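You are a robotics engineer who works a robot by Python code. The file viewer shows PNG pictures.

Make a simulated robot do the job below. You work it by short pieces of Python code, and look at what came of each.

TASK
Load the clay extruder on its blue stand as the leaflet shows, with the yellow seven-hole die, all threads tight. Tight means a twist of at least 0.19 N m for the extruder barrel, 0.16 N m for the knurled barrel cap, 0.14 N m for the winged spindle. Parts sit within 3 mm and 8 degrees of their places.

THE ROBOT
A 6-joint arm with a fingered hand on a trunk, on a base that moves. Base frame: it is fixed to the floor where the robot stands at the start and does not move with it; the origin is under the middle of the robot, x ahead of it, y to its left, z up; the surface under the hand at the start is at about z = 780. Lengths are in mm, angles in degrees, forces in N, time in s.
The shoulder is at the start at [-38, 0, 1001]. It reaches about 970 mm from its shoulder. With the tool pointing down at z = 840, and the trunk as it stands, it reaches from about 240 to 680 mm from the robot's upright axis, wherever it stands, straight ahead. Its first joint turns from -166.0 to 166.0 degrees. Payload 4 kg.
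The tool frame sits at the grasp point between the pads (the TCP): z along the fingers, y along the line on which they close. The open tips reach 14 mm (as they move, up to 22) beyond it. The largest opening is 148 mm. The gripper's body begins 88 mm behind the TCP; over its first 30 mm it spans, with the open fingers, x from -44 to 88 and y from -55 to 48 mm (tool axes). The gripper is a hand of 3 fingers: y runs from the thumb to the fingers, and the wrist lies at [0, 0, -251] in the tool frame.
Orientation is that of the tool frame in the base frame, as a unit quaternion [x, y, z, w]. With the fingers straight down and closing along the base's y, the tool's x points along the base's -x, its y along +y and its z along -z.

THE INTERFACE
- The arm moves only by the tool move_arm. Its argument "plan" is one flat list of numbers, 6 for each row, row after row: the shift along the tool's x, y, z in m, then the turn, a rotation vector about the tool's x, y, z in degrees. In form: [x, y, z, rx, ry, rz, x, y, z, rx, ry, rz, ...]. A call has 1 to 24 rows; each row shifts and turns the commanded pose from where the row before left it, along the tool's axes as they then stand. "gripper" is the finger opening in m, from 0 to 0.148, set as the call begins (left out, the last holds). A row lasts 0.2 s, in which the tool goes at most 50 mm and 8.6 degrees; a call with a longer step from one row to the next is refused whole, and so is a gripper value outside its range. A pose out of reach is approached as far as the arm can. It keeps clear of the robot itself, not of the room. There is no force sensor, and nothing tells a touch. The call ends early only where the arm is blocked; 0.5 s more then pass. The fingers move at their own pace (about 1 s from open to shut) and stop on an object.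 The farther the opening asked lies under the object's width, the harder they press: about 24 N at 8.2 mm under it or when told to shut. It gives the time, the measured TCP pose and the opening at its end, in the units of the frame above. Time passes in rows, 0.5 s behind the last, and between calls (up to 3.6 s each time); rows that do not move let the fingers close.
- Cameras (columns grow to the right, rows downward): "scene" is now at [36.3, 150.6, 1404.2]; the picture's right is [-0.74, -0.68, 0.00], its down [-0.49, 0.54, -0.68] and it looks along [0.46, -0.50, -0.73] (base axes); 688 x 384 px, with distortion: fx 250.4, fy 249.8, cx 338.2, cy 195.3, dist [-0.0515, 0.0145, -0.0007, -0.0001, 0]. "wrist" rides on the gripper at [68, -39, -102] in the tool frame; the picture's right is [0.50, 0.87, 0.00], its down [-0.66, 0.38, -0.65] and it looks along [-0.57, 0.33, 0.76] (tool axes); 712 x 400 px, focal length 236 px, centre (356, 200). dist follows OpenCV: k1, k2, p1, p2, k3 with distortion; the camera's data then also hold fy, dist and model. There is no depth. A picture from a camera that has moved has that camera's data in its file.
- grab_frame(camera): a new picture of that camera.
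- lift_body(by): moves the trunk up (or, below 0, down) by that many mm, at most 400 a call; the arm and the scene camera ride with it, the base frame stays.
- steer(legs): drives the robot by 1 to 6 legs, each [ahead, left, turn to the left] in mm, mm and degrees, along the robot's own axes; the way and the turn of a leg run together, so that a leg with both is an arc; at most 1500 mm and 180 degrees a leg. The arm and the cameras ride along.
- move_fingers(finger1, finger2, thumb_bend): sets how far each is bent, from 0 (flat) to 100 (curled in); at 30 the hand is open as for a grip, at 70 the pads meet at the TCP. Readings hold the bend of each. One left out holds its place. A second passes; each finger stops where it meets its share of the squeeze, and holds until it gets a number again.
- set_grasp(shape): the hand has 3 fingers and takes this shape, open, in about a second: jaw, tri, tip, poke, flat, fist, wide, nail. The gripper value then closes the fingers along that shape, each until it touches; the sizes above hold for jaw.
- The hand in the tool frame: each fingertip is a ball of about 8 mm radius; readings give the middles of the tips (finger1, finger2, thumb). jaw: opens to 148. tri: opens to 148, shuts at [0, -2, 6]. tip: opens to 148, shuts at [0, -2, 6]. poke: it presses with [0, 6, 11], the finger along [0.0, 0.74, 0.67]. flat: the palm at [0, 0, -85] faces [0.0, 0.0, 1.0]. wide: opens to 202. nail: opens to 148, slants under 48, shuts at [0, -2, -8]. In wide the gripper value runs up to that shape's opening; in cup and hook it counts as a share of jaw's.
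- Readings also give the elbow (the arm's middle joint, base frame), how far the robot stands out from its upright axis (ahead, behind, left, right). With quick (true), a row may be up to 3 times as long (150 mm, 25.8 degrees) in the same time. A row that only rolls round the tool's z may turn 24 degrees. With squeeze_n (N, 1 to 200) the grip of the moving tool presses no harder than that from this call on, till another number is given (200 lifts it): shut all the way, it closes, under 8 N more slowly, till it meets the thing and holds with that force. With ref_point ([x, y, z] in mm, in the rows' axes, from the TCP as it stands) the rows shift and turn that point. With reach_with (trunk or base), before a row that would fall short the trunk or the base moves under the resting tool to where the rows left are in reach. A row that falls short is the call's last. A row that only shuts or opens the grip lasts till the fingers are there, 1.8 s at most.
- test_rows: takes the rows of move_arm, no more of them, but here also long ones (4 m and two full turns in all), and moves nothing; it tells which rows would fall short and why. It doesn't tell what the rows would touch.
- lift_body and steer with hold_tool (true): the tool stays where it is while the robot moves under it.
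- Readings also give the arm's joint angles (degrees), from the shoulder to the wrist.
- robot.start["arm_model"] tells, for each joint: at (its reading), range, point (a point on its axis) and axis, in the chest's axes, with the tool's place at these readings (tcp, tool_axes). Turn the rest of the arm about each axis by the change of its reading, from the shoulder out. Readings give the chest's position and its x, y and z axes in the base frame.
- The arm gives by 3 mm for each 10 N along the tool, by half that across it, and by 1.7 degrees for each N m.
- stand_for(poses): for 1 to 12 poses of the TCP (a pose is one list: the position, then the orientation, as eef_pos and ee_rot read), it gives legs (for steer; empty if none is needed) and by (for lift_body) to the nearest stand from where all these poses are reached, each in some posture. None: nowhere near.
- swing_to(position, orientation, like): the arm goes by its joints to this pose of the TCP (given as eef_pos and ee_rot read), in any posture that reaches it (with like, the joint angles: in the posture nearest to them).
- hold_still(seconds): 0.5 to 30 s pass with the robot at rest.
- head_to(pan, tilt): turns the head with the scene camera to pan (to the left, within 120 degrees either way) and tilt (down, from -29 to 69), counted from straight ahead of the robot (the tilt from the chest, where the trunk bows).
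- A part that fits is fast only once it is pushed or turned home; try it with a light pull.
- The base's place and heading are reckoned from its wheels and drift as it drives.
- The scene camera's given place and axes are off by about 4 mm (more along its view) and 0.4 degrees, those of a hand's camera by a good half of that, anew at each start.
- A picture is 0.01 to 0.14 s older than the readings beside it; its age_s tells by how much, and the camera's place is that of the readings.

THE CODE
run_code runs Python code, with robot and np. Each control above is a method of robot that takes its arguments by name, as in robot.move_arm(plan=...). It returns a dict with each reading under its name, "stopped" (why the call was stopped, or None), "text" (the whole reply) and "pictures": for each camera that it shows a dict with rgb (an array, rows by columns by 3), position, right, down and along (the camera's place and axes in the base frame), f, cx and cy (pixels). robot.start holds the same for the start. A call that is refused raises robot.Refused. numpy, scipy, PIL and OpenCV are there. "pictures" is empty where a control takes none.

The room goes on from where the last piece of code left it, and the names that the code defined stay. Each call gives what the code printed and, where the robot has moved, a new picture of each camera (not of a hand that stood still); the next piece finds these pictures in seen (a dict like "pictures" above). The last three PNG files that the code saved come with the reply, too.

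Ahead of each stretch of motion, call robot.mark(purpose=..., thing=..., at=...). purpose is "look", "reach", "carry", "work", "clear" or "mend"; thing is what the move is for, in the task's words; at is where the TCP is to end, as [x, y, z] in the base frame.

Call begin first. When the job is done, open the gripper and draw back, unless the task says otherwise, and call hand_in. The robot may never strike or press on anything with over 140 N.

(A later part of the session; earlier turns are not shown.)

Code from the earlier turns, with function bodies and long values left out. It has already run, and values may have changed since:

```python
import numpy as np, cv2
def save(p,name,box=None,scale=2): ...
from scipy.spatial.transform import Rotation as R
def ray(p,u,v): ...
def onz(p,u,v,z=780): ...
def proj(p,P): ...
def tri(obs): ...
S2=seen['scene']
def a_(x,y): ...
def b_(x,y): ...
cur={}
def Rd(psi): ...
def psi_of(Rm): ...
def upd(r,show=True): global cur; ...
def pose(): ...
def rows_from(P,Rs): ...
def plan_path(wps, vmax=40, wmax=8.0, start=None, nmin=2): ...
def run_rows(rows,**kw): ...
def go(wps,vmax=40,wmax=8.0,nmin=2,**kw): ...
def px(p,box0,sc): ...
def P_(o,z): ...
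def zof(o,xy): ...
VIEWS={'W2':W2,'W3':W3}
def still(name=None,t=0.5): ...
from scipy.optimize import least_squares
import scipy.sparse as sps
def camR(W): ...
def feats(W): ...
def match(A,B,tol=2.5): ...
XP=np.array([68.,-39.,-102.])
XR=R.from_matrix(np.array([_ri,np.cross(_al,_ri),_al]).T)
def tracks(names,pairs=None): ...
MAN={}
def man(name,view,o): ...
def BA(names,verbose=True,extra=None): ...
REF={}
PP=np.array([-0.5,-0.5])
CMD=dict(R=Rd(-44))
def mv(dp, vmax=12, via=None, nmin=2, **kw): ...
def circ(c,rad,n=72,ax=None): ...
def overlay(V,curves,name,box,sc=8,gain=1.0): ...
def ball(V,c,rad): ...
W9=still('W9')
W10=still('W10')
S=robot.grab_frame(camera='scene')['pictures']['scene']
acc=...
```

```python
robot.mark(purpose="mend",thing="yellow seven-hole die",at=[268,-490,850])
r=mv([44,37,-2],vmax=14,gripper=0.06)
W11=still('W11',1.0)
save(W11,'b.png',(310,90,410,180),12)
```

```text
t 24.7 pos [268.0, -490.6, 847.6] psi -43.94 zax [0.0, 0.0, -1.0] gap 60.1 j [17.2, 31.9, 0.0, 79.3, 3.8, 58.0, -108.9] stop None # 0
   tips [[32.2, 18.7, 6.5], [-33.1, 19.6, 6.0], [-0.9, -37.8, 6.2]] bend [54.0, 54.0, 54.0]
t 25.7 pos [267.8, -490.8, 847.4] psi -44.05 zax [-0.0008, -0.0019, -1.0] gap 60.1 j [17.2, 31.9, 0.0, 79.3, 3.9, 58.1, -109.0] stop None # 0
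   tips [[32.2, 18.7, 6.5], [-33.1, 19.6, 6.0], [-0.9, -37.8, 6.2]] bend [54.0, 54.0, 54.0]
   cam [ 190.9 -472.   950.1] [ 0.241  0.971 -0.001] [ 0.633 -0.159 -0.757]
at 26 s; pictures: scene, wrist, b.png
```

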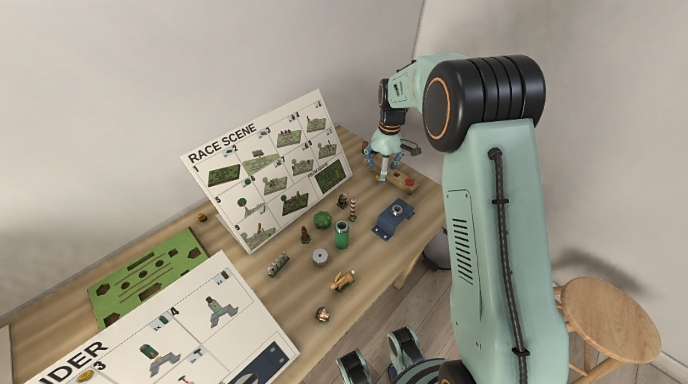

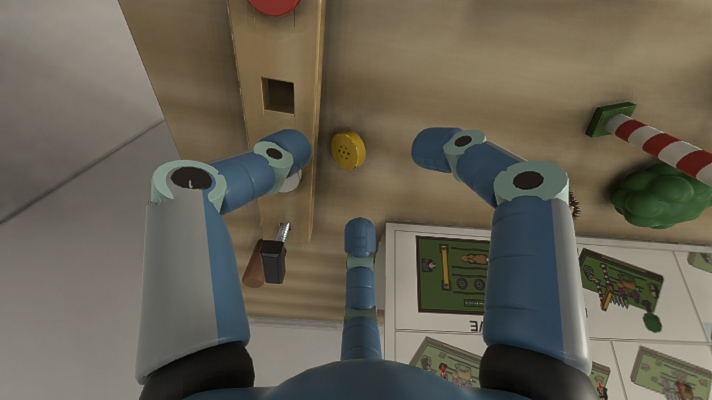

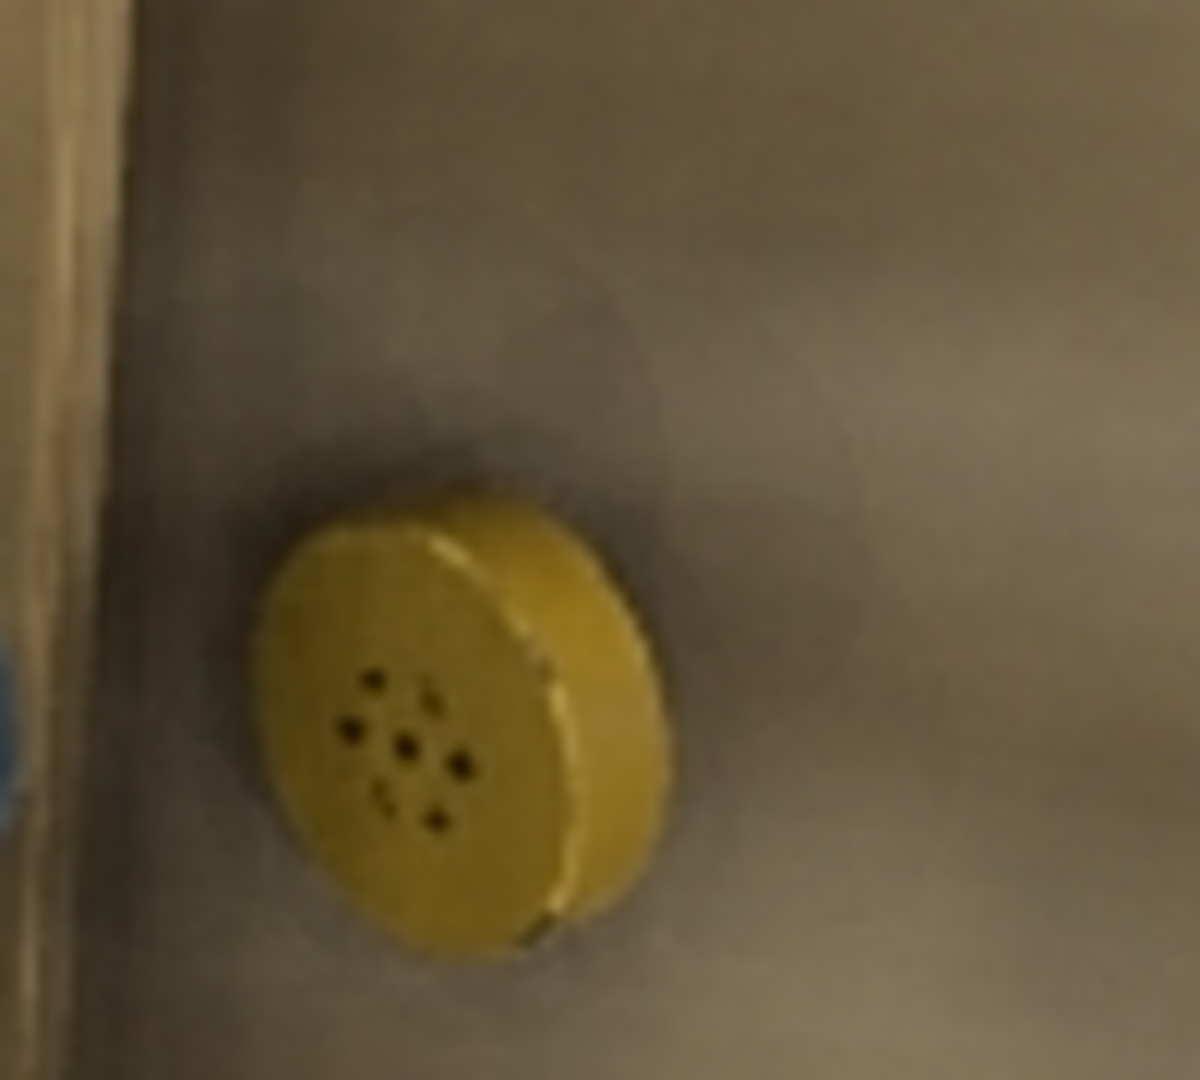

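```python
import inspect
# fix the camera mount from the fingertip check and the touch on the rack
EXTP=np.array([-0.9-1.2,-1.3-1.4+0.7,4.0]);EXTS=np.array([1.0,1.0,0.4])
def BA(names,verbose=True,maxpts=900):
    T=[];X0=[]
    for t in tracks(names):
        X,e=tri([(VIEWS[n],u,v) for n,u,v in t])
        ds=np.array([ray(VIEWS[n],u,v)[1] for n,u,v in t])
        par=np.degrees(np.arccos(np.clip((ds@ds.T).min(),-1,1)))
        if np.abs(e).max()<6 and 730<X[2]<1080 and par>1.5: T.append(t);X0.append(X)
    if len(T)>maxpts:
        cnt={}
        for t in T:
            for o in t: cnt[o[0]]=cnt.get(o[0],0)+1
        sc=[sum(1/cnt[o[0]] for o in t) for t in T];k=np.argsort(sc)[::-1][:maxpts];T=[T[i] for i in k];X0=[X0[i] for i in k]
    mk=[]
    for k,d in MAN.items():
        t=[(n,*d[n]) for n in d if n in names]
        if len(t)>=2:
            mk.append((k,len(T)));T.append(t);X0.append(tri([(VIEWS[n],u,v) for n,u,v in t])[0])
    nv=len(names);idx={n:i for i,n in enumerate(names)}
    vi=np.array([idx[o[0]] for t in T for o in t]);pi=np.array([j for j,t in enumerate(T) for o in t]);uv=np.array([o[1:] for t in T for o in t])
    Pe=np.array([VIEWS[n]['rd']['eef_pos'] for n in names]);Re=R.from_quat([VIEWS[n]['rd']['ee_rot'] for n in names])
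    Pc=np.array([VIEWS[n]['position'] for n in names]);Rc=R.concatenate([camR(VIEWS[n]) for n in names])
    def unpack(x):
        v=x[:6*nv].reshape(nv,6);P=Pe+v[:,:3];Q=Re*R.from_rotvec(v[:,3:],degrees=True)
        return P,Q,x[6*nv:6*nv+12],x[6*nv+12:].reshape(-1,3)
    def cams(P,Q,e): return P+Q.apply(XP+e[:3]),Q*XR*R.from_rotvec(e[3:6],degrees=True)
    def res(x):
        P,Q,e,X=unpack(x);C,CR=cams(P,Q,e)
        c=np.einsum('nji,nj->ni',CR.as_matrix()[vi],X[pi]-C[vi])
        d=(c[:,:2]/c[:,2:]*235.8+[356,200]+PP-uv)/0.25
        nn=np.linalg.norm(d,axis=1,keepdims=True)+1e-9
        d=d*np.sqrt(2.25*np.log1p(nn**2/2.25))/nn
        Cg,CRg=cams(P,Q,e[6:]);v=x[:6*nv].reshape(nv,6)
        pr=np.c_[v[:,:3]/0.8,v[:,3:]/0.12,(Cg-Pc)/0.8,(CRg.inv()*Rc).as_rotvec(degrees=True)/0.12]
        return np.r_[d.ravel(),pr.ravel(),(e[:3]-EXTP)/EXTS,(e[3:6]-e[9:12])/0.25,e[6:9]/2.0,e[9:]/0.3]
    no=len(vi);N=6*nv+12+3*len(T);S=sps.lil_matrix((2*no+12*nv+12,N),dtype=int)
    for k in range(no):
        S[2*k:2*k+2,6*vi[k]:6*vi[k]+6]=1;S[2*k:2*k+2,6*nv:6*nv+6]=1;S[2*k:2*k+2,6*nv+12+3*pi[k]:6*nv+15+3*pi[k]]=1
    for i in range(nv): S[2*no+12*i:2*no+12*i+12,6*i:6*i+6]=1;S[2*no+12*i:2*no+12*i+12,6*nv+6:6*nv+12]=1
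    S[-12:,6*nv:6*nv+12]=1
    x=np.r_[np.zeros(6*nv),EXTP,np.zeros(9),np.ravel(np.array(X0)-[0,0,4])]
    from scipy.optimize._numdiff import approx_derivative,group_columns
    from scipy.sparse.linalg import spsolve
    S=S.tocsr();gr=group_columns(S);lam=1e-3;f=res(x)
    for it in range(80):
        J=approx_derivative(res,x,method='2-point',abs_step=1e-5,f0=f,sparsity=(S,gr));H=(J.T@J).tocsc();gv=J.T@f
        for _ in range(8):
            dx=spsolve(H+lam*sps.diags(H.diagonal()*1e-2+1e-4),-gv);f2=res(x+dx)
            if f2@f2<f@f: break
            lam*=5
        else: break
        dc=f@f-f2@f2;x=x+dx;f=f2;lam=max(lam/5,1e-8)
        if dc<1e-2: break
    P,Q,e,X=unpack(x);C,CR=cams(P,Q,e)
    for i,n in enumerate(names):
        M=CR[i].as_matrix()
        REF[n]=dict(rgb=VIEWS[n]['rgb'],position=C[i],right=M[:,0],down=M[:,1],along=M[:,2],f=235.8,cx=356+PP[0],cy=200+PP[1],P=P[i],Q=Q[i])
        if verbose: print(n,'P',P[i].round(2),'d',(P[i]-Pe[i]).round(2),'psi %.2f'%psi_of(Q[i]),'tilt',np.degrees(Q[i].apply([0,0,1])[:2]).round(2),'n',(vi==i).sum())
    if verbose:
        print('ext',e[:6].round(2),'given',e[6:].round(2),'pts',len(T),'med err px',np.median(np.linalg.norm(f[:2*no].reshape(-1,2),axis=1))*.25,'prior chi2',(f[2*no:]**2).sum(),len(f)-2*no)
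        for k,j in mk: print(' ',k,X[j].round(2))
    return dict(e=e,X=X,man={k:X[j] for k,j in mk})
B=BA(['W2','W3','W4','W5','W8','W10','W11'])
V=REF['W11'];m_=px(V,(310,90),12)
top=np.array([m_(x,y)[1:] for x,y in[(350,523),(425,535),(490,585),(545,665),(572,760),(574,850),(555,915),(480,962),(400,945),(330,880),(272,770),(253,660),(285,560)]])
bot=np.array([m_(x,y)[1:] for x,y in[(500,495),(580,550),(645,645),(674,760),(650,870)]])
cen=np.array(m_(406,747)[1:])
def dist_curve(V,curve,uv):
    q=proj(V,curve);a=q[:-1];b=q[1:];ab=b-a
    t=np.clip(((uv[:,None]-a)*ab).sum(2)/(ab*ab).sum(1),0,1);d=uv[:,None]-(a+t[...,None]*ab)
    k=np.argmin((d*d).sum(2),1);dd=d[np.arange(len(uv)),k];n=ab[k]/np.linalg.norm(ab[k],axis=1,keepdims=True)
    return dd[:,0]*n[:,1]-dd[:,1]*n[:,0]
def dieR(az,th): return R.from_euler('z',az,degrees=True)*R.from_euler('y',th,degrees=True)
def f(x):
    c=x[:3];Q=dieR(x[3],x[4]);n=Q.apply([0,0,1])
    return np.r_[dist_curve(V,circ(c,14,144,Q),top),dist_curve(V,circ(c-n*x[5],14,144,Q),bot),2*(proj(V,c)[0]-cen)]
o=least_squares(f,[265,-495,795,-100,45,7]);print(o.x,o.fun.round(1))
c=o.x[:3];Q=dieR(*o.x[3:5]);n=Q.apply([0,0,1]);print('lowest',circ(c-n*o.x[5],14,144,Q)[:,2].min(),'highest',circ(c,14,144,Q)[:,2].max())
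overlay(V,[circ(c,14,72,Q),circ(c-n*o.x[5],14,72,Q)],'b.png',(310,110,390,190),12,1.4)
V10=REF['W10'];q_=px(V10,(270,110),8)
print([P_(q_(x,y),804.5) for x,y in[(617,185),(832,217),(795,400)]])
save(W11,'a.png',(220,40,400,300),5)
```

```text
W2 P [ 197.65 -380.   1107.59] d [-0.15 -0.6   0.09] psi -44.00 tilt [-0.09 -0.16] n 110
W3 P [ 225.48 -531.3   882.42] d [ 0.68  0.5  -0.38] psi -44.04 tilt [-0.08  0.13] n 410
W4 P [ 227.57 -528.98  848.45] d [ 0.07 -0.28  0.45] psi -44.05 tilt [-0.02 -0.09] n 493
W5 P [ 223.37 -526.35  825.51] d [-0.93  0.75  0.11] psi -44.04 tilt [-0.01 -0.08] n 437
W8 P [ 224.04 -527.63  818.56] d [ 0.74 -0.23  1.06] psi -43.99 tilt [ 0.11 -0.1 ] n 388
W10 P [ 223.82 -527.53  849.96] d [-0.28 -0.63 -1.94] psi -44.05 tilt [-0.01 -0.08] n 464
W11 P [ 267.55 -490.48  848.12] d [-0.25  0.32  0.72] psi -44.06 tilt [ 0.03 -0.11] n 427
ext [-2.06 -1.95  4.    0.13  0.03 -0.02] given [-0.25 -1.58 -0.33  0.03  0.1  -0.03] pts 902 med err px 0.10573119663524477 prior chi2 34.44226532943238 96
  yel [ 223.44 -528.34  811.2 ]
  raceBR [ 365.72 -486.33  780.32]
[ 273.904 -503.726  791.374 -110.239   42.722    8.319] [ 0.2 -0.1 -0.1 -0.2  0.1  0.1 -0.2  0.1 -0.   0.2  0.2 -0.1  0.   0.3
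  0.4  0.  -0.3 -0.5  0.5  0.3]
lowest 775.7639756059557 highest 800.8722345144531
[array([ 211.174, -532.805,  804.5  ]), array([ 218.086, -516.514,  804.5  ]), array([ 234.198, -522.99 ,  804.5  ])]
at 26 s; pictures: b.png, a.png
```

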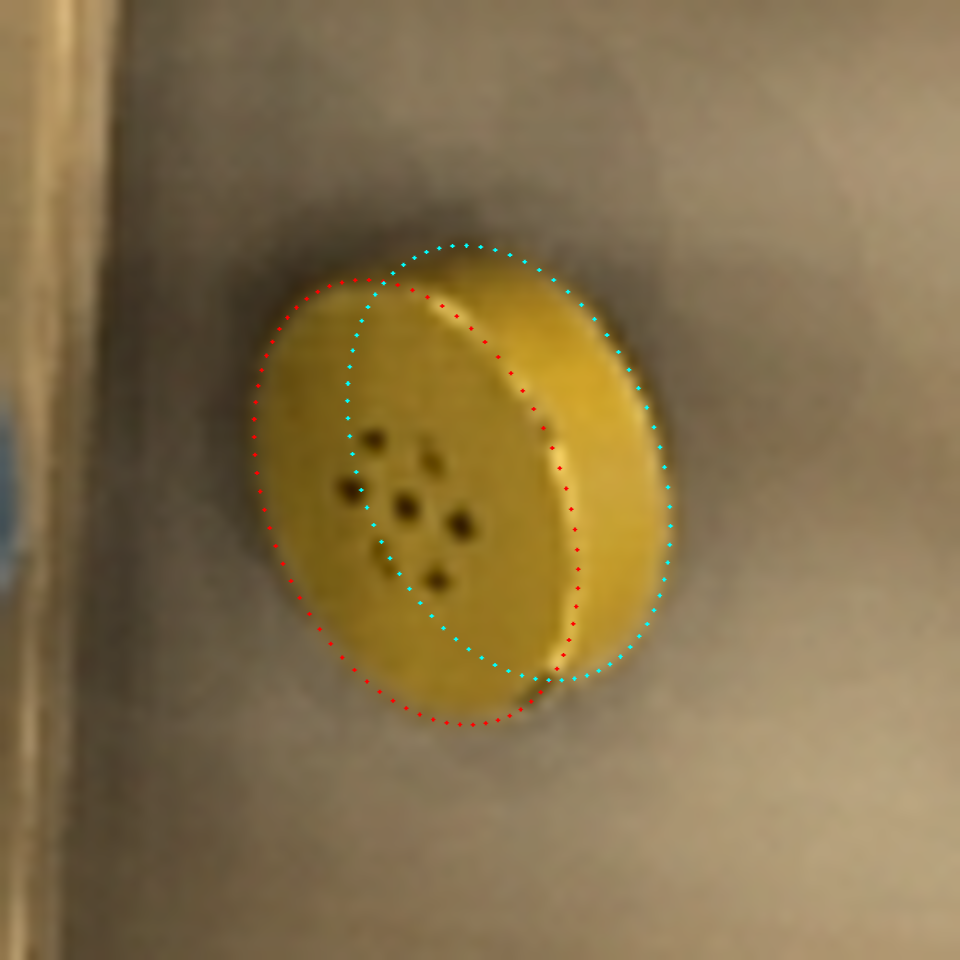

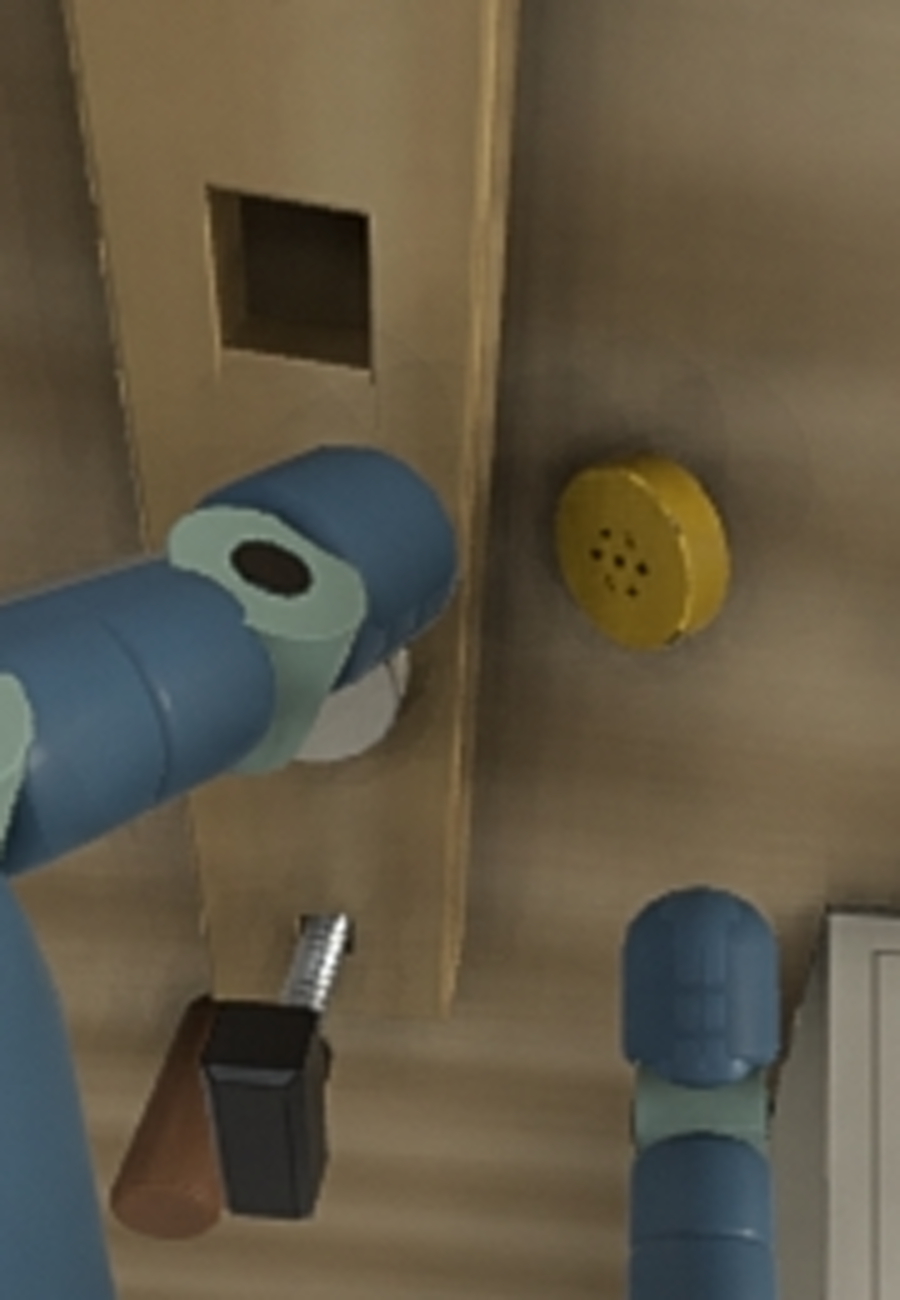

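```python
def f(x):
    c=x[:3];Q=dieR(x[3],x[4]);n=Q.apply([0,0,1])
    return np.r_[dist_curve(V,circ(c,x[6],144,Q),top),dist_curve(V,circ(c-n*x[5],x[7],144,Q),bot),2*(proj(V,c)[0]-cen),(c[2]-n[2]*x[5]-x[7]*np.sin(np.radians(x[4]))-780)*0.5]
o=least_squares(f,[272,-503,795,-110,43,7,14,13.5]);print(o.x,o.fun.round(1))
DC=o.x[:3];DAZ=o.x[3]
t_=px(V,(220,40),5)
e1,e2=P_(t_(487,100),804.5),P_(t_(445,1000),804.5);print(e1,e2)
u=(e2-e1)/np.linalg.norm(e2-e1);nr=np.array([-u[1],u[0],0]);print('dist to rack top edge',(DC-e1)@nr,np.degrees(np.arctan2(u[1],u[0])))
e3=P_(t_(497,560),780);print('foot',(DC-e3)@nr)
overlay(V,[circ(DC,o.x[6],72,dieR(*o.x[3:5])),circ(DC-dieR(*o.x[3:5]).apply([0,0,o.x[5]]),o.x[7],72,dieR(*o.x[3:5]))],'b.png',(310,110,390,190),12,1.4)
```

```text
[ 271.903 -503.001  795.127 -110.29    42.478    7.769   13.627   13.915] [ 0.2 -0.1 -0.1 -0.2  0.1  0.1 -0.2  0.1 -0.1  0.2  0.2 -0.  -0.   0.4
  0.4 -0.  -0.4 -0.4  0.5  0.3 -0. ]
[ 211.124 -499.784  804.5  ] [ 347.214 -557.899  804.5  ]
dist to rack top edge 20.91045239636465 -23.12417214090047
foot 18.79175789630475
at 26 s; pictures: b.png
```

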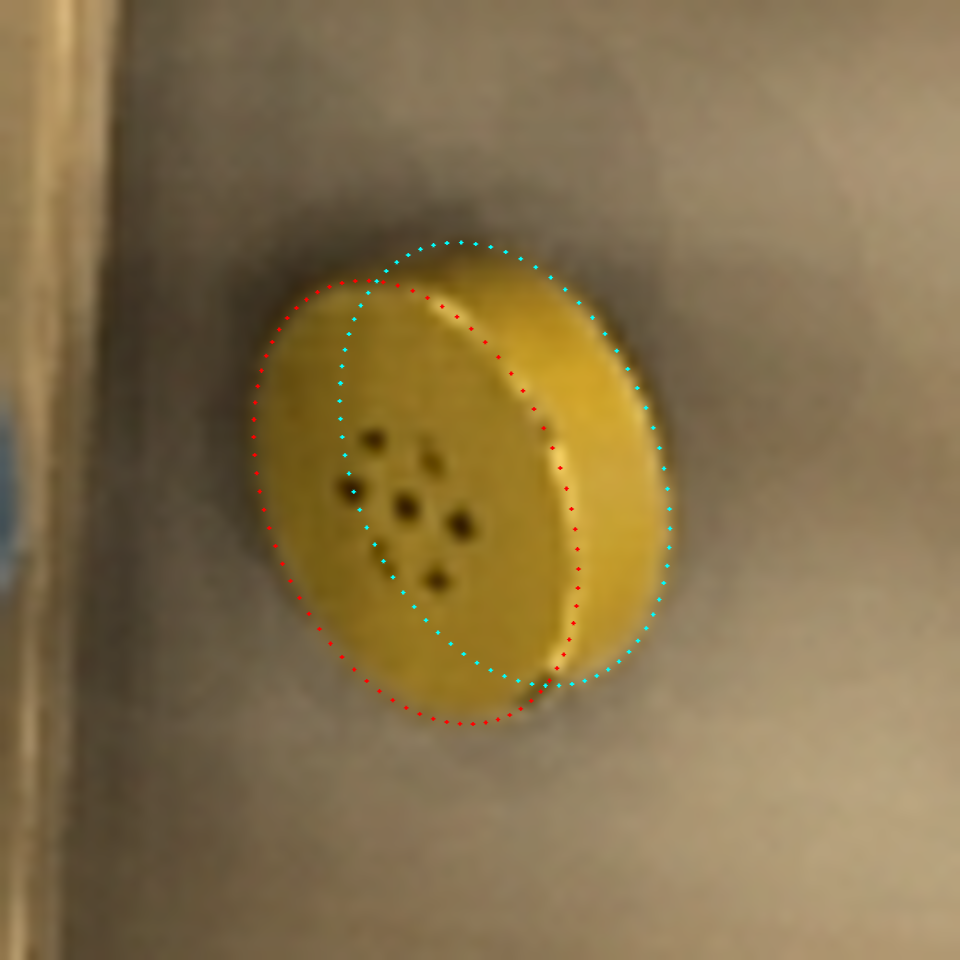

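```python
CMD['P']=REF['W11']['P'].copy()
def goto(wps,vmax=40,wmax=8.0,nmin=2,pre=0,post=0,**kw):
    W=[(np.array(w[0],float),(Rd(w[1]) if np.isscalar(w[1]) else w[1]) if w[1] is not None else CMD['R']) for w in wps]
    rows=plan_path(W,vmax,wmax,start=(CMD['P'],CMD['R']),nmin=nmin)
    rows=np.vstack([np.zeros((pre,6)),rows,np.zeros((post,6))])
    r=run_rows(rows,**kw)
    CMD['P'],CMD['R']=W[-1]
    print('   cmd',CMD['P'].round(2))
    return r
def mv(dp,vmax=12,**kw): return goto([(CMD['P']+np.array(dp,float),None)],vmax=vmax,**kw)
def shot(name=None):
    W=robot.grab_frame(camera='wrist')['pictures']['wrist']
    W['rd']={k:v for k,v in cur.items() if k not in('text','pictures')}
    if name: VIEWS[name]=W
    return W
sd=np.array([np.cos(np.radians(69.7)),np.sin(np.radians(69.7)),0])
T0=np.r_[DC[:2],0]+33*sd
robot.mark(purpose="mend",thing="yellow seven-hole die",at=[float(T0[0]),float(T0[1]),828])
r=goto([(T0+[0,0,828],-20.3)],vmax=12)
W12=shot('W12')
B=BA(['W2','W3','W4','W8','W10','W11','W12'])
V=REF['W12'];Qd=dieR(*o.x[3:5])
tips=[V['P']+V['Q'].apply(t) for t in [[33,19,6],[-33,19,6],[0,-38,6]]]
overlay(V,[circ(DC,13.6,72,Qd)]+[ball(V,t,8) for t in tips],'b.png',(240,90,460,250),6,1.4)
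```

```text
t 26.9 pos [282.4, -470.8, 827.5] psi -20.15 zax [0.0046, 0.0032, -1.0] gap 60.1 j [14.9, 32.1, 0.0, 82.5, 4.0, 54.5, -130.8] stop None # 0
   tips [[32.2, 18.7, 6.5], [-33.1, 19.6, 6.0], [-0.9, -37.8, 6.2]] bend [54.0, 54.0, 54.0]
   cmd [ 283.35 -472.05  828.  ]
W2 P [ 197.55 -379.96 1107.52] d [-0.25 -0.56  0.02] psi -44.02 tilt [-0.1  -0.18] n 118
W3 P [ 225.27 -531.19  882.45] d [ 0.47  0.61 -0.35] psi -44.04 tilt [-0.09  0.14] n 458
W4 P [ 227.4  -528.86  848.49] d [-0.1  -0.16  0.49] psi -44.04 tilt [-0.02 -0.08] n 493
W8 P [ 223.81 -527.46  818.6 ] d [ 0.51 -0.06  1.1 ] psi -43.99 tilt [ 0.15 -0.11] n 377
W10 P [ 223.57 -527.38  850.04] d [-0.53 -0.48 -1.86] psi -44.05 tilt [-0.02 -0.06] n 440
W11 P [ 267.24 -490.39  848.15] d [-0.56  0.41  0.75] psi -44.07 tilt [ 0.03 -0.1 ] n 431
W12 P [ 282.81 -470.94  827.43] d [ 0.41 -0.14 -0.07] psi -20.11 tilt [0.28 0.22] n 101
ext [-2.4  -2.41  4.    0.16  0.02  0.01] given [-0.33 -1.43 -0.23  0.04  0.08 -0.04] pts 879 med err px 0.1025285228729937 prior chi2 34.36211852760305 96
  yel [ 222.59 -528.64  812.34]
  raceBR [ 364.92 -486.85  780.66]
at 27 s; pictures: scene, wrist, b.png
```

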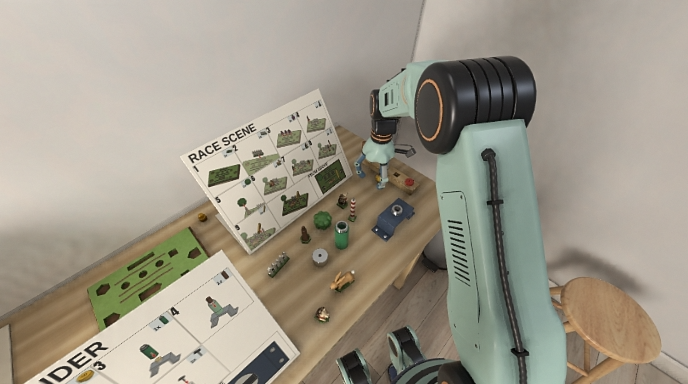

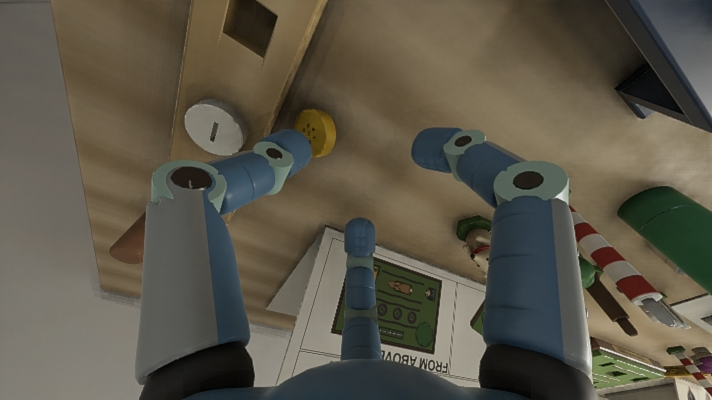

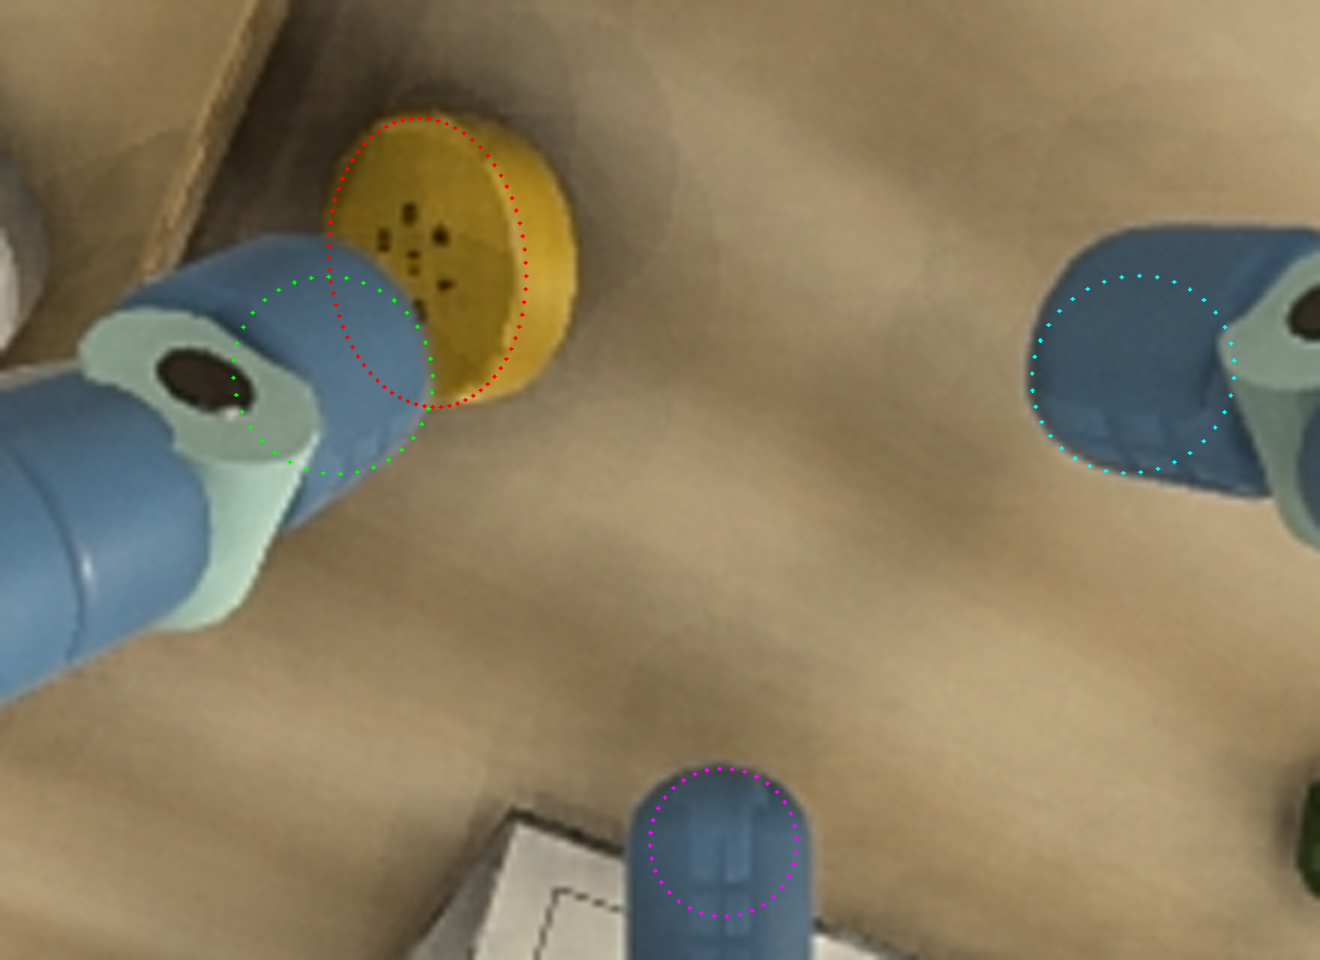

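```python
T1=T0+[0,0,812];T2=T1+16*sd
robot.mark(purpose="mend",thing="yellow seven-hole die",at=[float(v) for v in T2])
r=goto([(T1,None),(T2,None)],vmax=3.0)
W13=shot('W13')
save(W13,'b.png',(230,90,400,220),8)
```

```text
t 30.2 pos [288.9, -457.9, 812.0] psi -20.28 zax [0.0023, 0.0016, -1.0] gap 60.1 j [13.5, 32.2, 0.0, 85.2, 3.6, 51.7, -129.3] stop None # 0
   tips [[32.2, 18.7, 6.5], [-33.1, 19.6, 6.0], [-0.9, -37.8, 6.2]] bend [54.0, 54.0, 54.0]
   cmd [ 288.9  -457.04  812.  ]
at 30 s; pictures: scene, wrist, b.png
```

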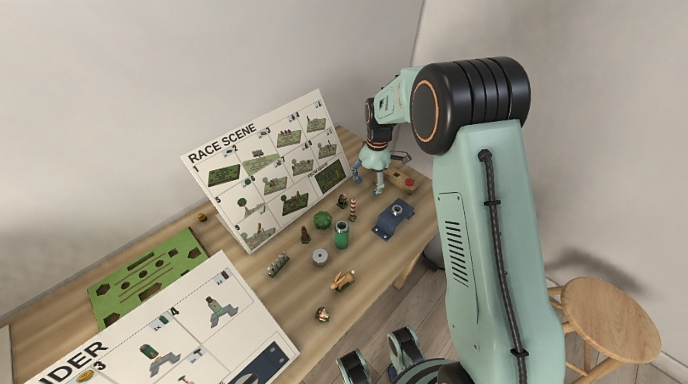

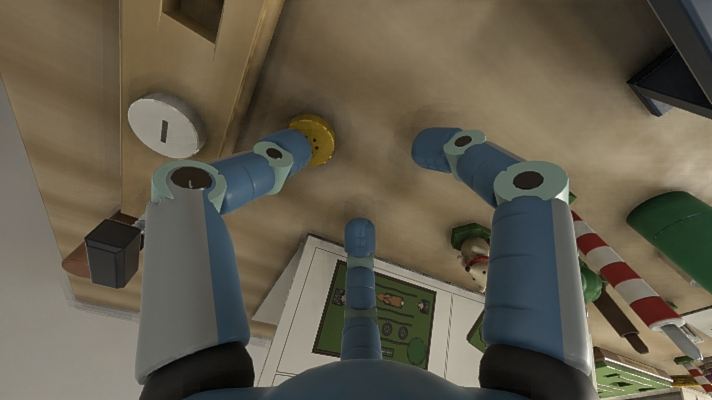

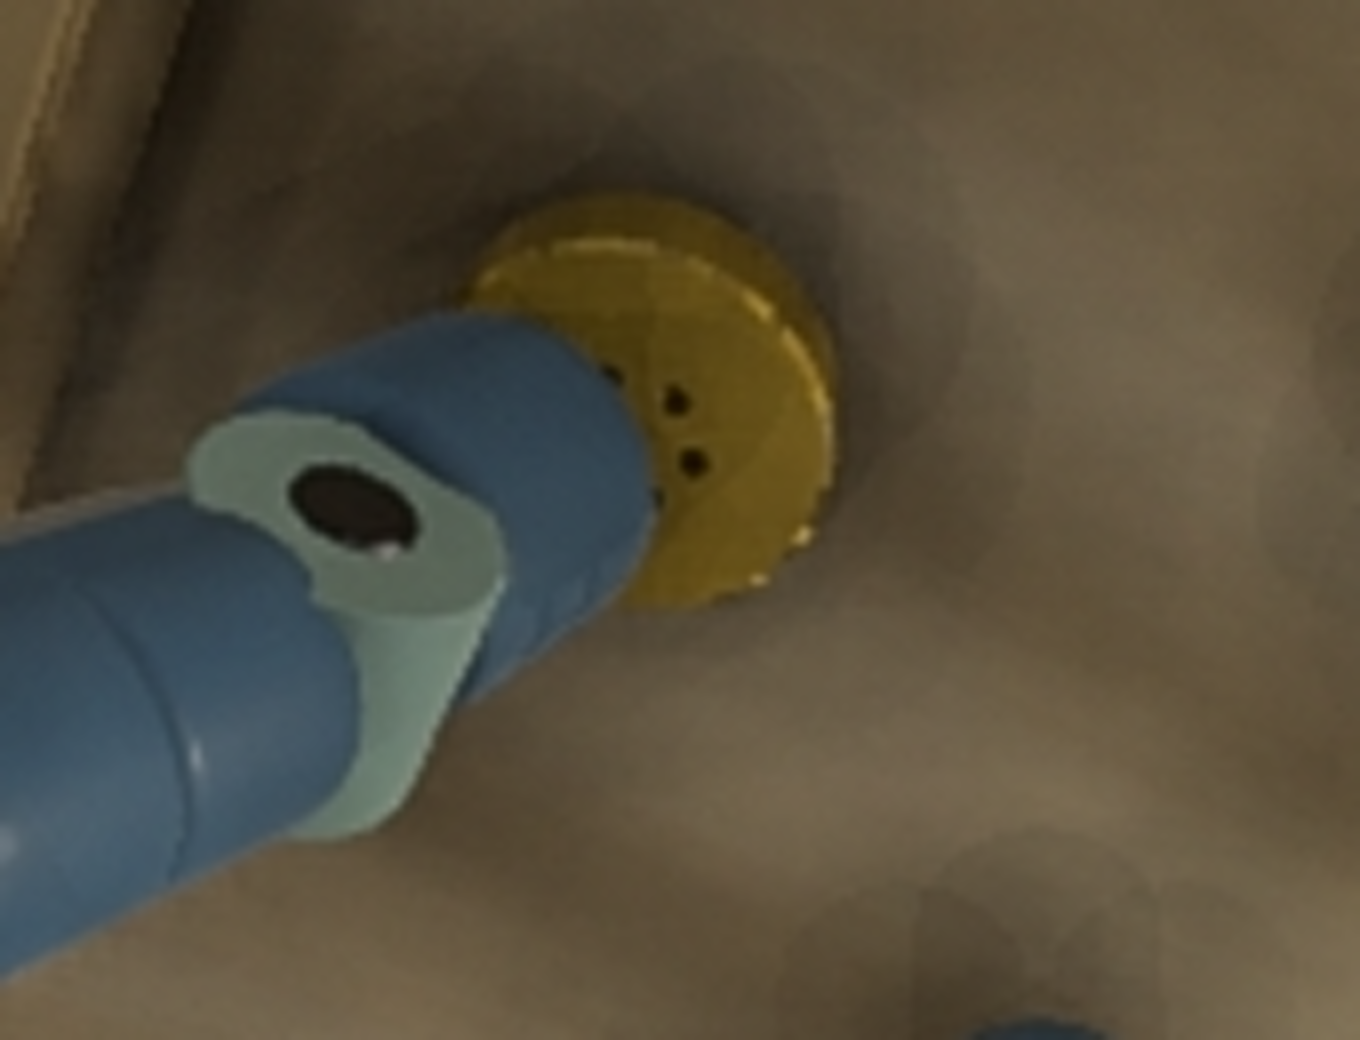

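```python
B=BA(['W2','W3','W4','W10','W11','W12','W13'])
V=REF['W13'];m_=px(V,(230,90),8)
top=np.array([m_(x,y)[1:] for x,y in[(480,283),(540,250),(610,239),(690,259),(765,305),(815,380),(833,450),(810,535),(760,585),(660,612)]])
bot=np.array([m_(x,y)[1:] for x,y in[(530,205),(620,190),(720,215),(800,285)]])
def f(x):
    c=x[:3];Q=R.from_rotvec([x[3],x[4],0],degrees=True);n=Q.apply([0,0,1])
    return np.r_[dist_curve(V,circ(c,13.7,144,Q),top),dist_curve(V,circ(c-n*x[5],13.7,144,Q),bot)]
o=least_squares(f,[276,-492,795,0,0,7]);print(o.x,o.fun.round(1))
o2=least_squares(lambda x:f(np.r_[x[:3],0,0,x[3]]),[276,-492,795,7]);print(o2.x,o2.fun.round(1))
D2=o2.x[:3];print('to rack',(D2-e1)@nr)
overlay(V,[circ(D2,13.7),circ(D2-[0,0,o2.x[3]],13.7)],'b.png',(260,95,360,185),10,1.5)
```

```text
W2 P [ 197.79 -379.99 1107.89] d [-0.01 -0.59  0.39] psi -44.03 tilt [-0.07 -0.17] n 122
W3 P [ 225.47 -531.26  882.61] d [ 0.67  0.54 -0.19] psi -44.04 tilt [-0.08  0.14] n 450
W4 P [ 227.52 -528.92  848.61] d [ 0.02 -0.22  0.61] psi -44.04 tilt [-0.   -0.08] n 391
W10 P [ 223.62 -527.42  850.14] d [-0.48 -0.52 -1.76] psi -44.06 tilt [ 0.   -0.07] n 361
W11 P [ 267.35 -490.4   848.25] d [-0.45  0.4   0.85] psi -44.07 tilt [ 0.04 -0.1 ] n 420
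W12 P [ 283.01 -470.82  827.6 ] d [ 0.61 -0.02  0.1 ] psi -20.14 tilt [0.29 0.19] n 204
W13 P [ 288.34 -457.76  812.01] d [-0.56  0.14  0.01] psi -20.19 tilt [0.1  0.05] n 179
ext [-2.18 -2.11  4.    0.23  0.04 -0.03] given [-0.25 -1.5   0.18  0.04  0.09 -0.03] pts 828 med err px 0.09923053180562894 prior chi2 35.37321393308788 96
  yel [ 222.73 -528.28  812.13]
  raceBR [ 365.07 -486.36  780.41]
[ 275.497 -488.39   795.613   -2.194    0.573    8.309] [ 0.4  0.  -0.4 -0.  -0.1  0.4 -0.  -0.2 -0.3  0.3 -0.4  0.1  0.   0.2]
[ 275.851 -488.444  794.786    8.419] [ 0.5  0.2 -0.2  0.  -0.2  0.2 -0.1 -0.2 -0.1  0.2 -0.7  0.   0.1  0.4]
to rack 35.848560990926345
at 30 s; pictures: b.png
```

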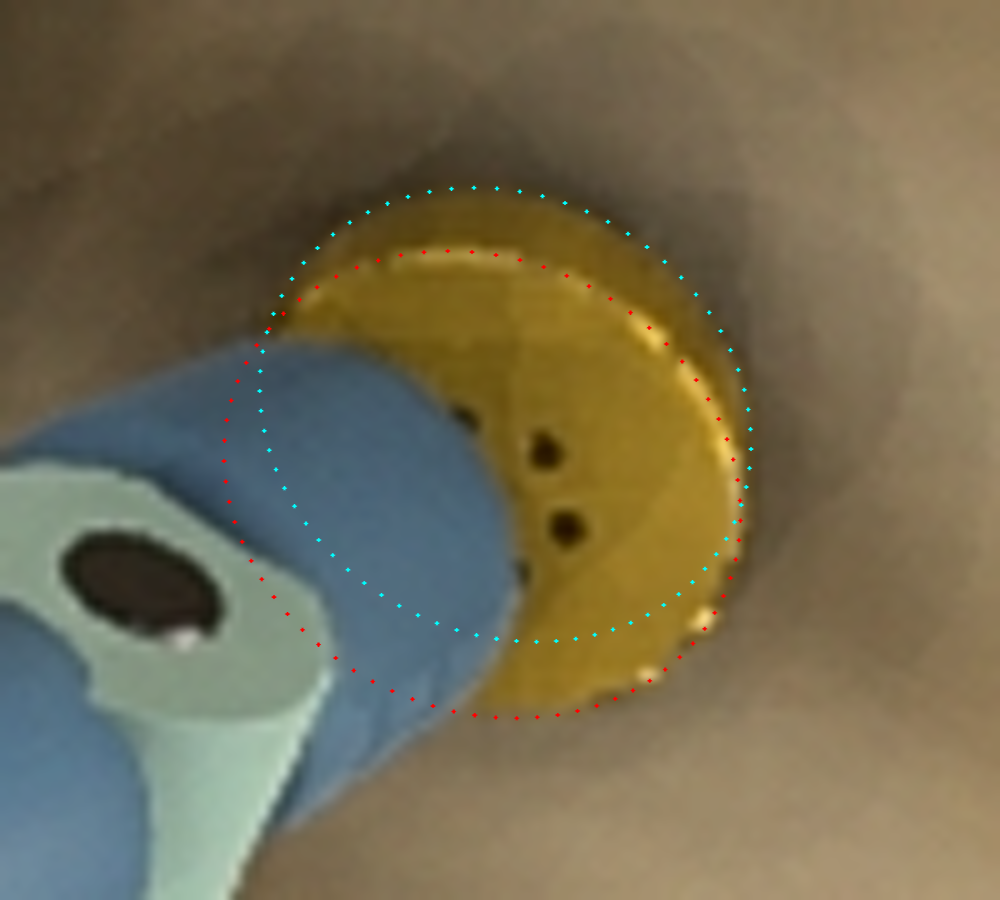

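```python
CMD['P']=REF['W13']['P'].copy()
robot.mark(purpose="mend",thing="yellow seven-hole die",at=[275.8,-488.4,824])
r=goto([([287,-462,821],-28),([275.8,-488.4,824],-80)],vmax=15,gripper=0.040)
W14=shot('W14')
B=BA(['W2','W3','W4','W11','W12','W13','W14'])
V=REF['W14']
tips=[V['P']+V['Q'].apply(t) for t in cur['fingertips']]
overlay(V,[circ(D2,13.7),circ(D2-[0,0,8],13.7)]+[ball(V,t,8) for t in tips],'b.png',(280,100,440,240),8,1.4)
```

```text
t 32.3 pos [275.7, -490.5, 823.9] psi -79.70 zax [0.0056, 0.0005, -1.0] gap 39.7 j [16.4, 34.1, 0.0, 79.6, 4.1, 55.5, -72.7] stop None # 0
   tips [[24.1, 13.4, 6.3], [-24.1, 14.2, 5.3], [-0.1, -28.6, 6.4]] bend [59.0, 60.0, 59.0]
   cmd [ 275.8 -488.4  824. ]
W2 P [ 197.8 -379.4 1107.5] d [0. 0. 0.] psi -44.05 tilt [-0.04 -0.11] n 124
W3 P [ 224.8 -531.8  882.8] d [0. 0. 0.] psi -44.05 tilt [0. 0.] n 412
W4 P [ 227.5 -528.7  848. ] d [0. 0. 0.] psi -44.05 tilt [-0.04 -0.11] n 372
W11 P [ 267.8 -490.8  847.4] d [0. 0. 0.] psi -44.05 tilt [-0.04 -0.11] n 421
W12 P [ 282.4 -470.8  827.5] d [0. 0. 0.] psi -20.15 tilt [0.27 0.19] n 190
W13 P [ 288.9 -457.9  812. ] d [0. 0. 0.] psi -20.28 tilt [0.13 0.09] n 176
W14 P [ 275.7 -490.5  823.9] d [0. 0. 0.] psi -79.70 tilt [0.32 0.03] n 86
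ext [-2.1 -2.   4.   0.   0.   0. ] given [0. 0. 0. 0. 0. 0.] pts 765 med err px 0.8208483709059571 prior chi2 56.41315607243869 96
  yel [ 221.92 -526.86  812.41]
  raceBR [ 363.44 -485.01  782.18]
at 32 s; pictures: scene, wrist, b.png
```

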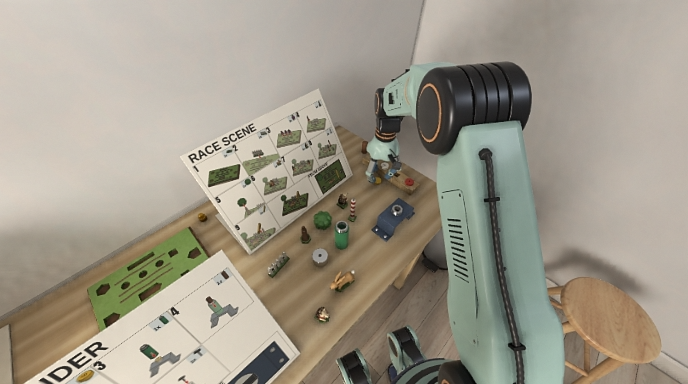

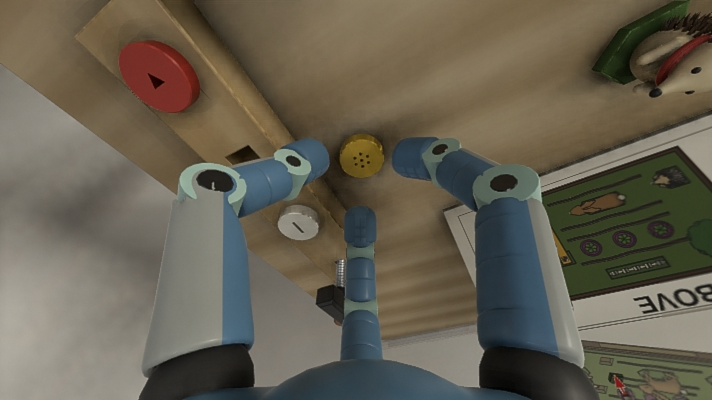

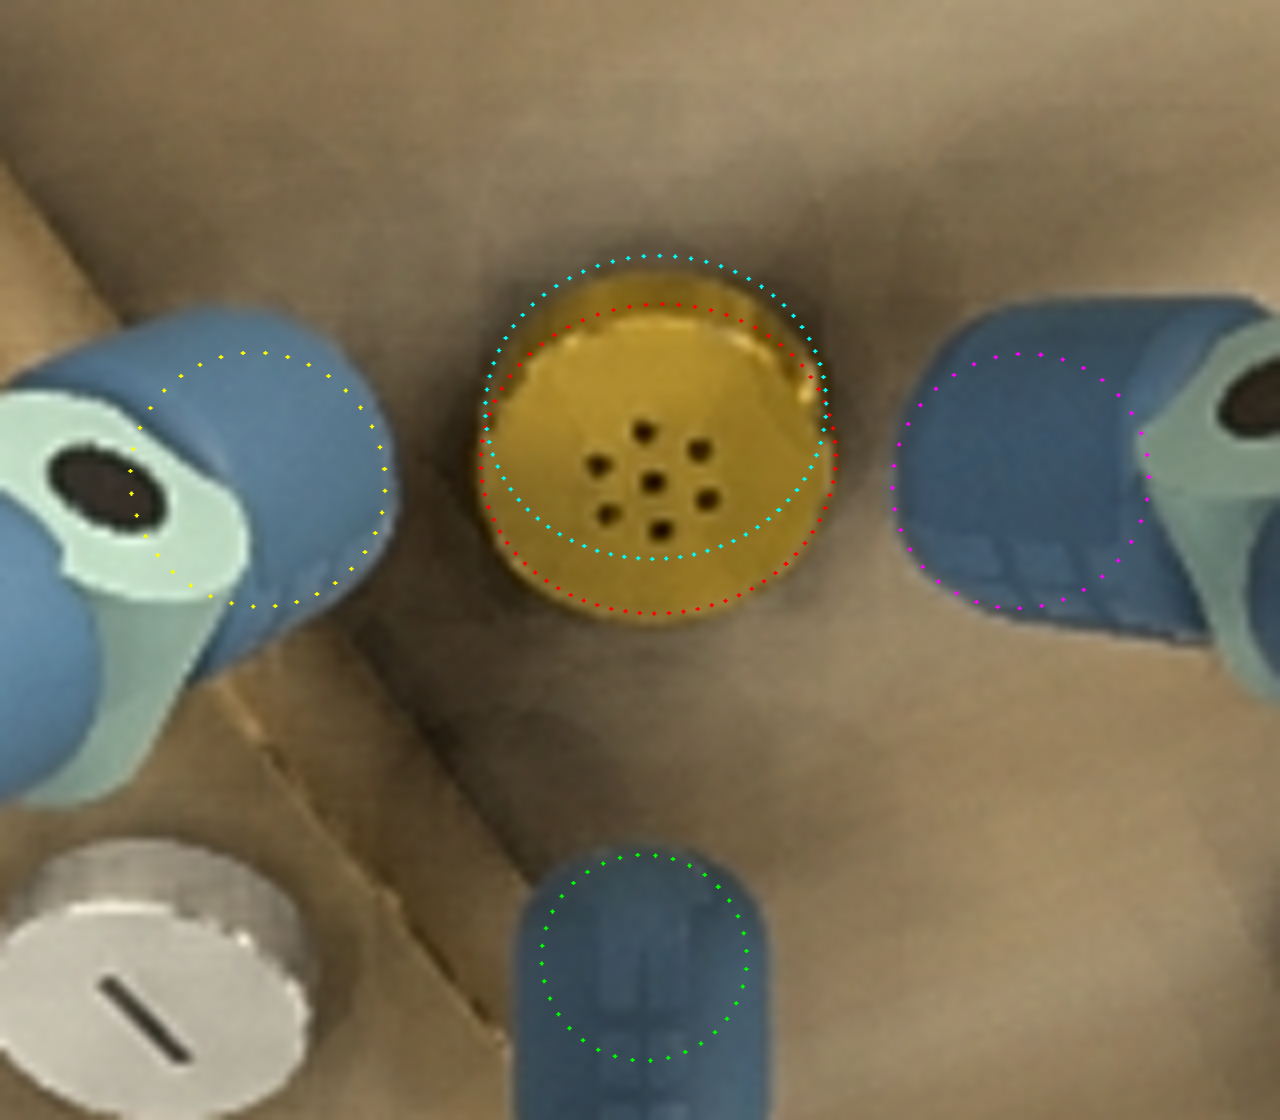

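```python
def BA(names,verbose=True,maxpts=900,show=None):
    T=[];X0=[]
    for t in tracks(names):
        X,e=tri([(VIEWS[n],u,v) for n,u,v in t])
        ds=np.array([ray(VIEWS[n],u,v)[1] for n,u,v in t])
        par=np.degrees(np.arccos(np.clip((ds@ds.T).min(),-1,1)))
        if np.abs(e).max()<7 and 730<X[2]<1080 and par>1.5: T.append(t);X0.append(X)
    if len(T)>maxpts:
        cnt={}
        for t in T:
            for o in t: cnt[o[0]]=cnt.get(o[0],0)+1
        sc=[sum(1/cnt[o[0]] for o in t) for t in T];k=np.argsort(sc)[::-1][:maxpts];T=[T[i] for i in k];X0=[X0[i] for i in k]
    mk=[]
    for k,d in MAN.items():
        t=[(n,*d[n]) for n in d if n in names]
        if len(t)>=2:
            mk.append((k,len(T)));T.append(t);X0.append(tri([(VIEWS[n],u,v) for n,u,v in t])[0])
    nv=len(names);idx={n:i for i,n in enumerate(names)}
    vi=np.array([idx[o[0]] for t in T for o in t]);pi=np.array([j for j,t in enumerate(T) for o in t]);uv=np.array([o[1:] for t in T for o in t])
    Pe=np.array([VIEWS[n]['rd']['eef_pos'] for n in names]);Re=R.from_quat([VIEWS[n]['rd']['ee_rot'] for n in names])
    Pc=np.array([VIEWS[n]['position'] for n in names]);Rc=R.concatenate([camR(VIEWS[n]) for n in names])
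    def unpack(x):
        v=x[:6*nv].reshape(nv,6);P=Pe+v[:,:3];Q=Re*R.from_rotvec(v[:,3:],degrees=True)
        return P,Q,x[6*nv:6*nv+12],x[6*nv+12:].reshape(-1,3)
    def cams(P,Q,e): return P+Q.apply(XP+e[:3]),Q*XR*R.from_rotvec(e[3:6],degrees=True)
    def res(x):
        P,Q,e,X=unpack(x);C,CR=cams(P,Q,e)
        c=np.einsum('nji,nj->ni',CR.as_matrix()[vi],X[pi]-C[vi])
        d=(c[:,:2]/c[:,2:]*235.8+[356,200]+PP-uv)/0.25
        Cg,CRg=cams(P,Q,e[6:]);v=x[:6*nv].reshape(nv,6)
        pr=np.c_[v[:,:3]/0.8,v[:,3:]/0.12,(Cg-Pc)/0.8,(CRg.inv()*Rc).as_rotvec(degrees=True)/0.12]
        return np.r_[d.ravel(),pr.ravel(),(e[:3]-EXTP)/EXTS,(e[3:6]-e[9:12])/0.25,e[6:9]/2.0,e[9:]/0.3]
    no=len(vi);N=6*nv+12+3*len(T);S=sps.lil_matrix((2*no+12*nv+12,N),dtype=int)
    for k in range(no):
        S[2*k:2*k+2,6*vi[k]:6*vi[k]+6]=1;S[2*k:2*k+2,6*nv:6*nv+6]=1;S[2*k:2*k+2,6*nv+12+3*pi[k]:6*nv+15+3*pi[k]]=1
    for i in range(nv): S[2*no+12*i:2*no+12*i+12,6*i:6*i+6]=1;S[2*no+12*i:2*no+12*i+12,6*nv+6:6*nv+12]=1
    S[-12:,6*nv:6*nv+12]=1
    x=np.r_[np.zeros(6*nv),EXTP,np.zeros(9),np.ravel(np.array(X0)-[0,0,4])]
    from scipy.optimize._numdiff import approx_derivative,group_columns
    from scipy.sparse.linalg import spsolve
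    S=S.tocsr();gr=group_columns(S);f=res(x)
    for it,c in enumerate([20,10,6,4,3,2,2,1.5,1.5,1.5,1.5,1.5,1.5,1.5,1.5]):
        n2=(f[:2*no].reshape(-1,2)**2).sum(1);w=np.r_[np.repeat(1/(1+n2/c**2),2),np.ones(len(f)-2*no)]
        J=approx_derivative(res,x,method='2-point',abs_step=1e-5,f0=f,sparsity=(S,gr));JW=J.T@sps.diags(w)
        dx=spsolve((JW@J+1e-3*sps.eye(N)).tocsc(),-JW@f);x=x+dx;f=res(x)
    P,Q,e,X=unpack(x);C,CR=cams(P,Q,e)
    for i,n in enumerate(names):
        M=CR[i].as_matrix()
        REF[n]=dict(rgb=VIEWS[n]['rgb'],position=C[i],right=M[:,0],down=M[:,1],along=M[:,2],f=235.8,cx=356+PP[0],cy=200+PP[1],P=P[i],Q=Q[i])
        if verbose and (show is None or i>=nv-show): print(n,'P',P[i].round(2),'d',(P[i]-Pe[i]).round(2),'psi %.2f'%psi_of(Q[i]),'tilt',np.degrees(Q[i].apply([0,0,1])[:2]).round(2),'n',(vi==i).sum())
    if verbose:
        print('ext',e[:6].round(2),'given',e[6:].round(2),'pts',len(T),'med err px %.2f'%(np.median(np.linalg.norm(f[:2*no].reshape(-1,2),axis=1))*.25),'prior chi2 %.0f'%(f[2*no:]**2).sum(),len(f)-2*no)
        for k,j in mk: print(' ',k,X[j].round(2))
    return dict(e=e,X=X,man={k:X[j] for k,j in mk})
B=BA(['W2','W3','W4','W11','W12','W13','W14'])
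V=REF['W14'];m_=px(V,(280,100),8)
print(P_(m_(653,483),795),P_(m_(653,483),796))
```

```text
W2 P [ 197.33 -379.78 1107.62] d [-0.47 -0.38  0.12] psi -44.09 tilt [-0.07 -0.13] n 125
W3 P [ 225.31 -531.44  882.22] d [ 0.51  0.36 -0.58] psi -44.08 tilt [-0.04  0.17] n 413
W4 P [ 227.48 -529.15  848.21] d [-0.02 -0.45  0.21] psi -44.07 tilt [ 0.04 -0.05] n 373
W11 P [ 267.4  -490.73  847.97] d [-0.4   0.07  0.57] psi -44.09 tilt [ 0.07 -0.08] n 422
W12 P [ 283.04 -471.18  827.3 ] d [ 0.64 -0.38 -0.2 ] psi -20.12 tilt [0.3  0.18] n 190
W13 P [ 288.42 -458.17  811.8 ] d [-0.48 -0.27 -0.2 ] psi -20.17 tilt [0.09 0.06] n 176
W14 P [ 276.21 -490.07  824.01] d [0.51 0.43 0.11] psi -79.68 tilt [ 0.15 -0.05] n 86
ext [-2.16 -2.51  4.    0.11 -0.03 -0.01] given [-0.09 -1.21 -0.14  0.04  0.11 -0.04] pts 766 med err px 0.09 prior chi2 37 96
  yel [ 222.68 -528.99  811.86]
  raceBR [ 365.13 -487.31  780.53]
[ 276.08  -489.211  795.   ] [ 275.664 -488.765  796.   ]
at 32 s; pictures: none, as the robot has not moved
```

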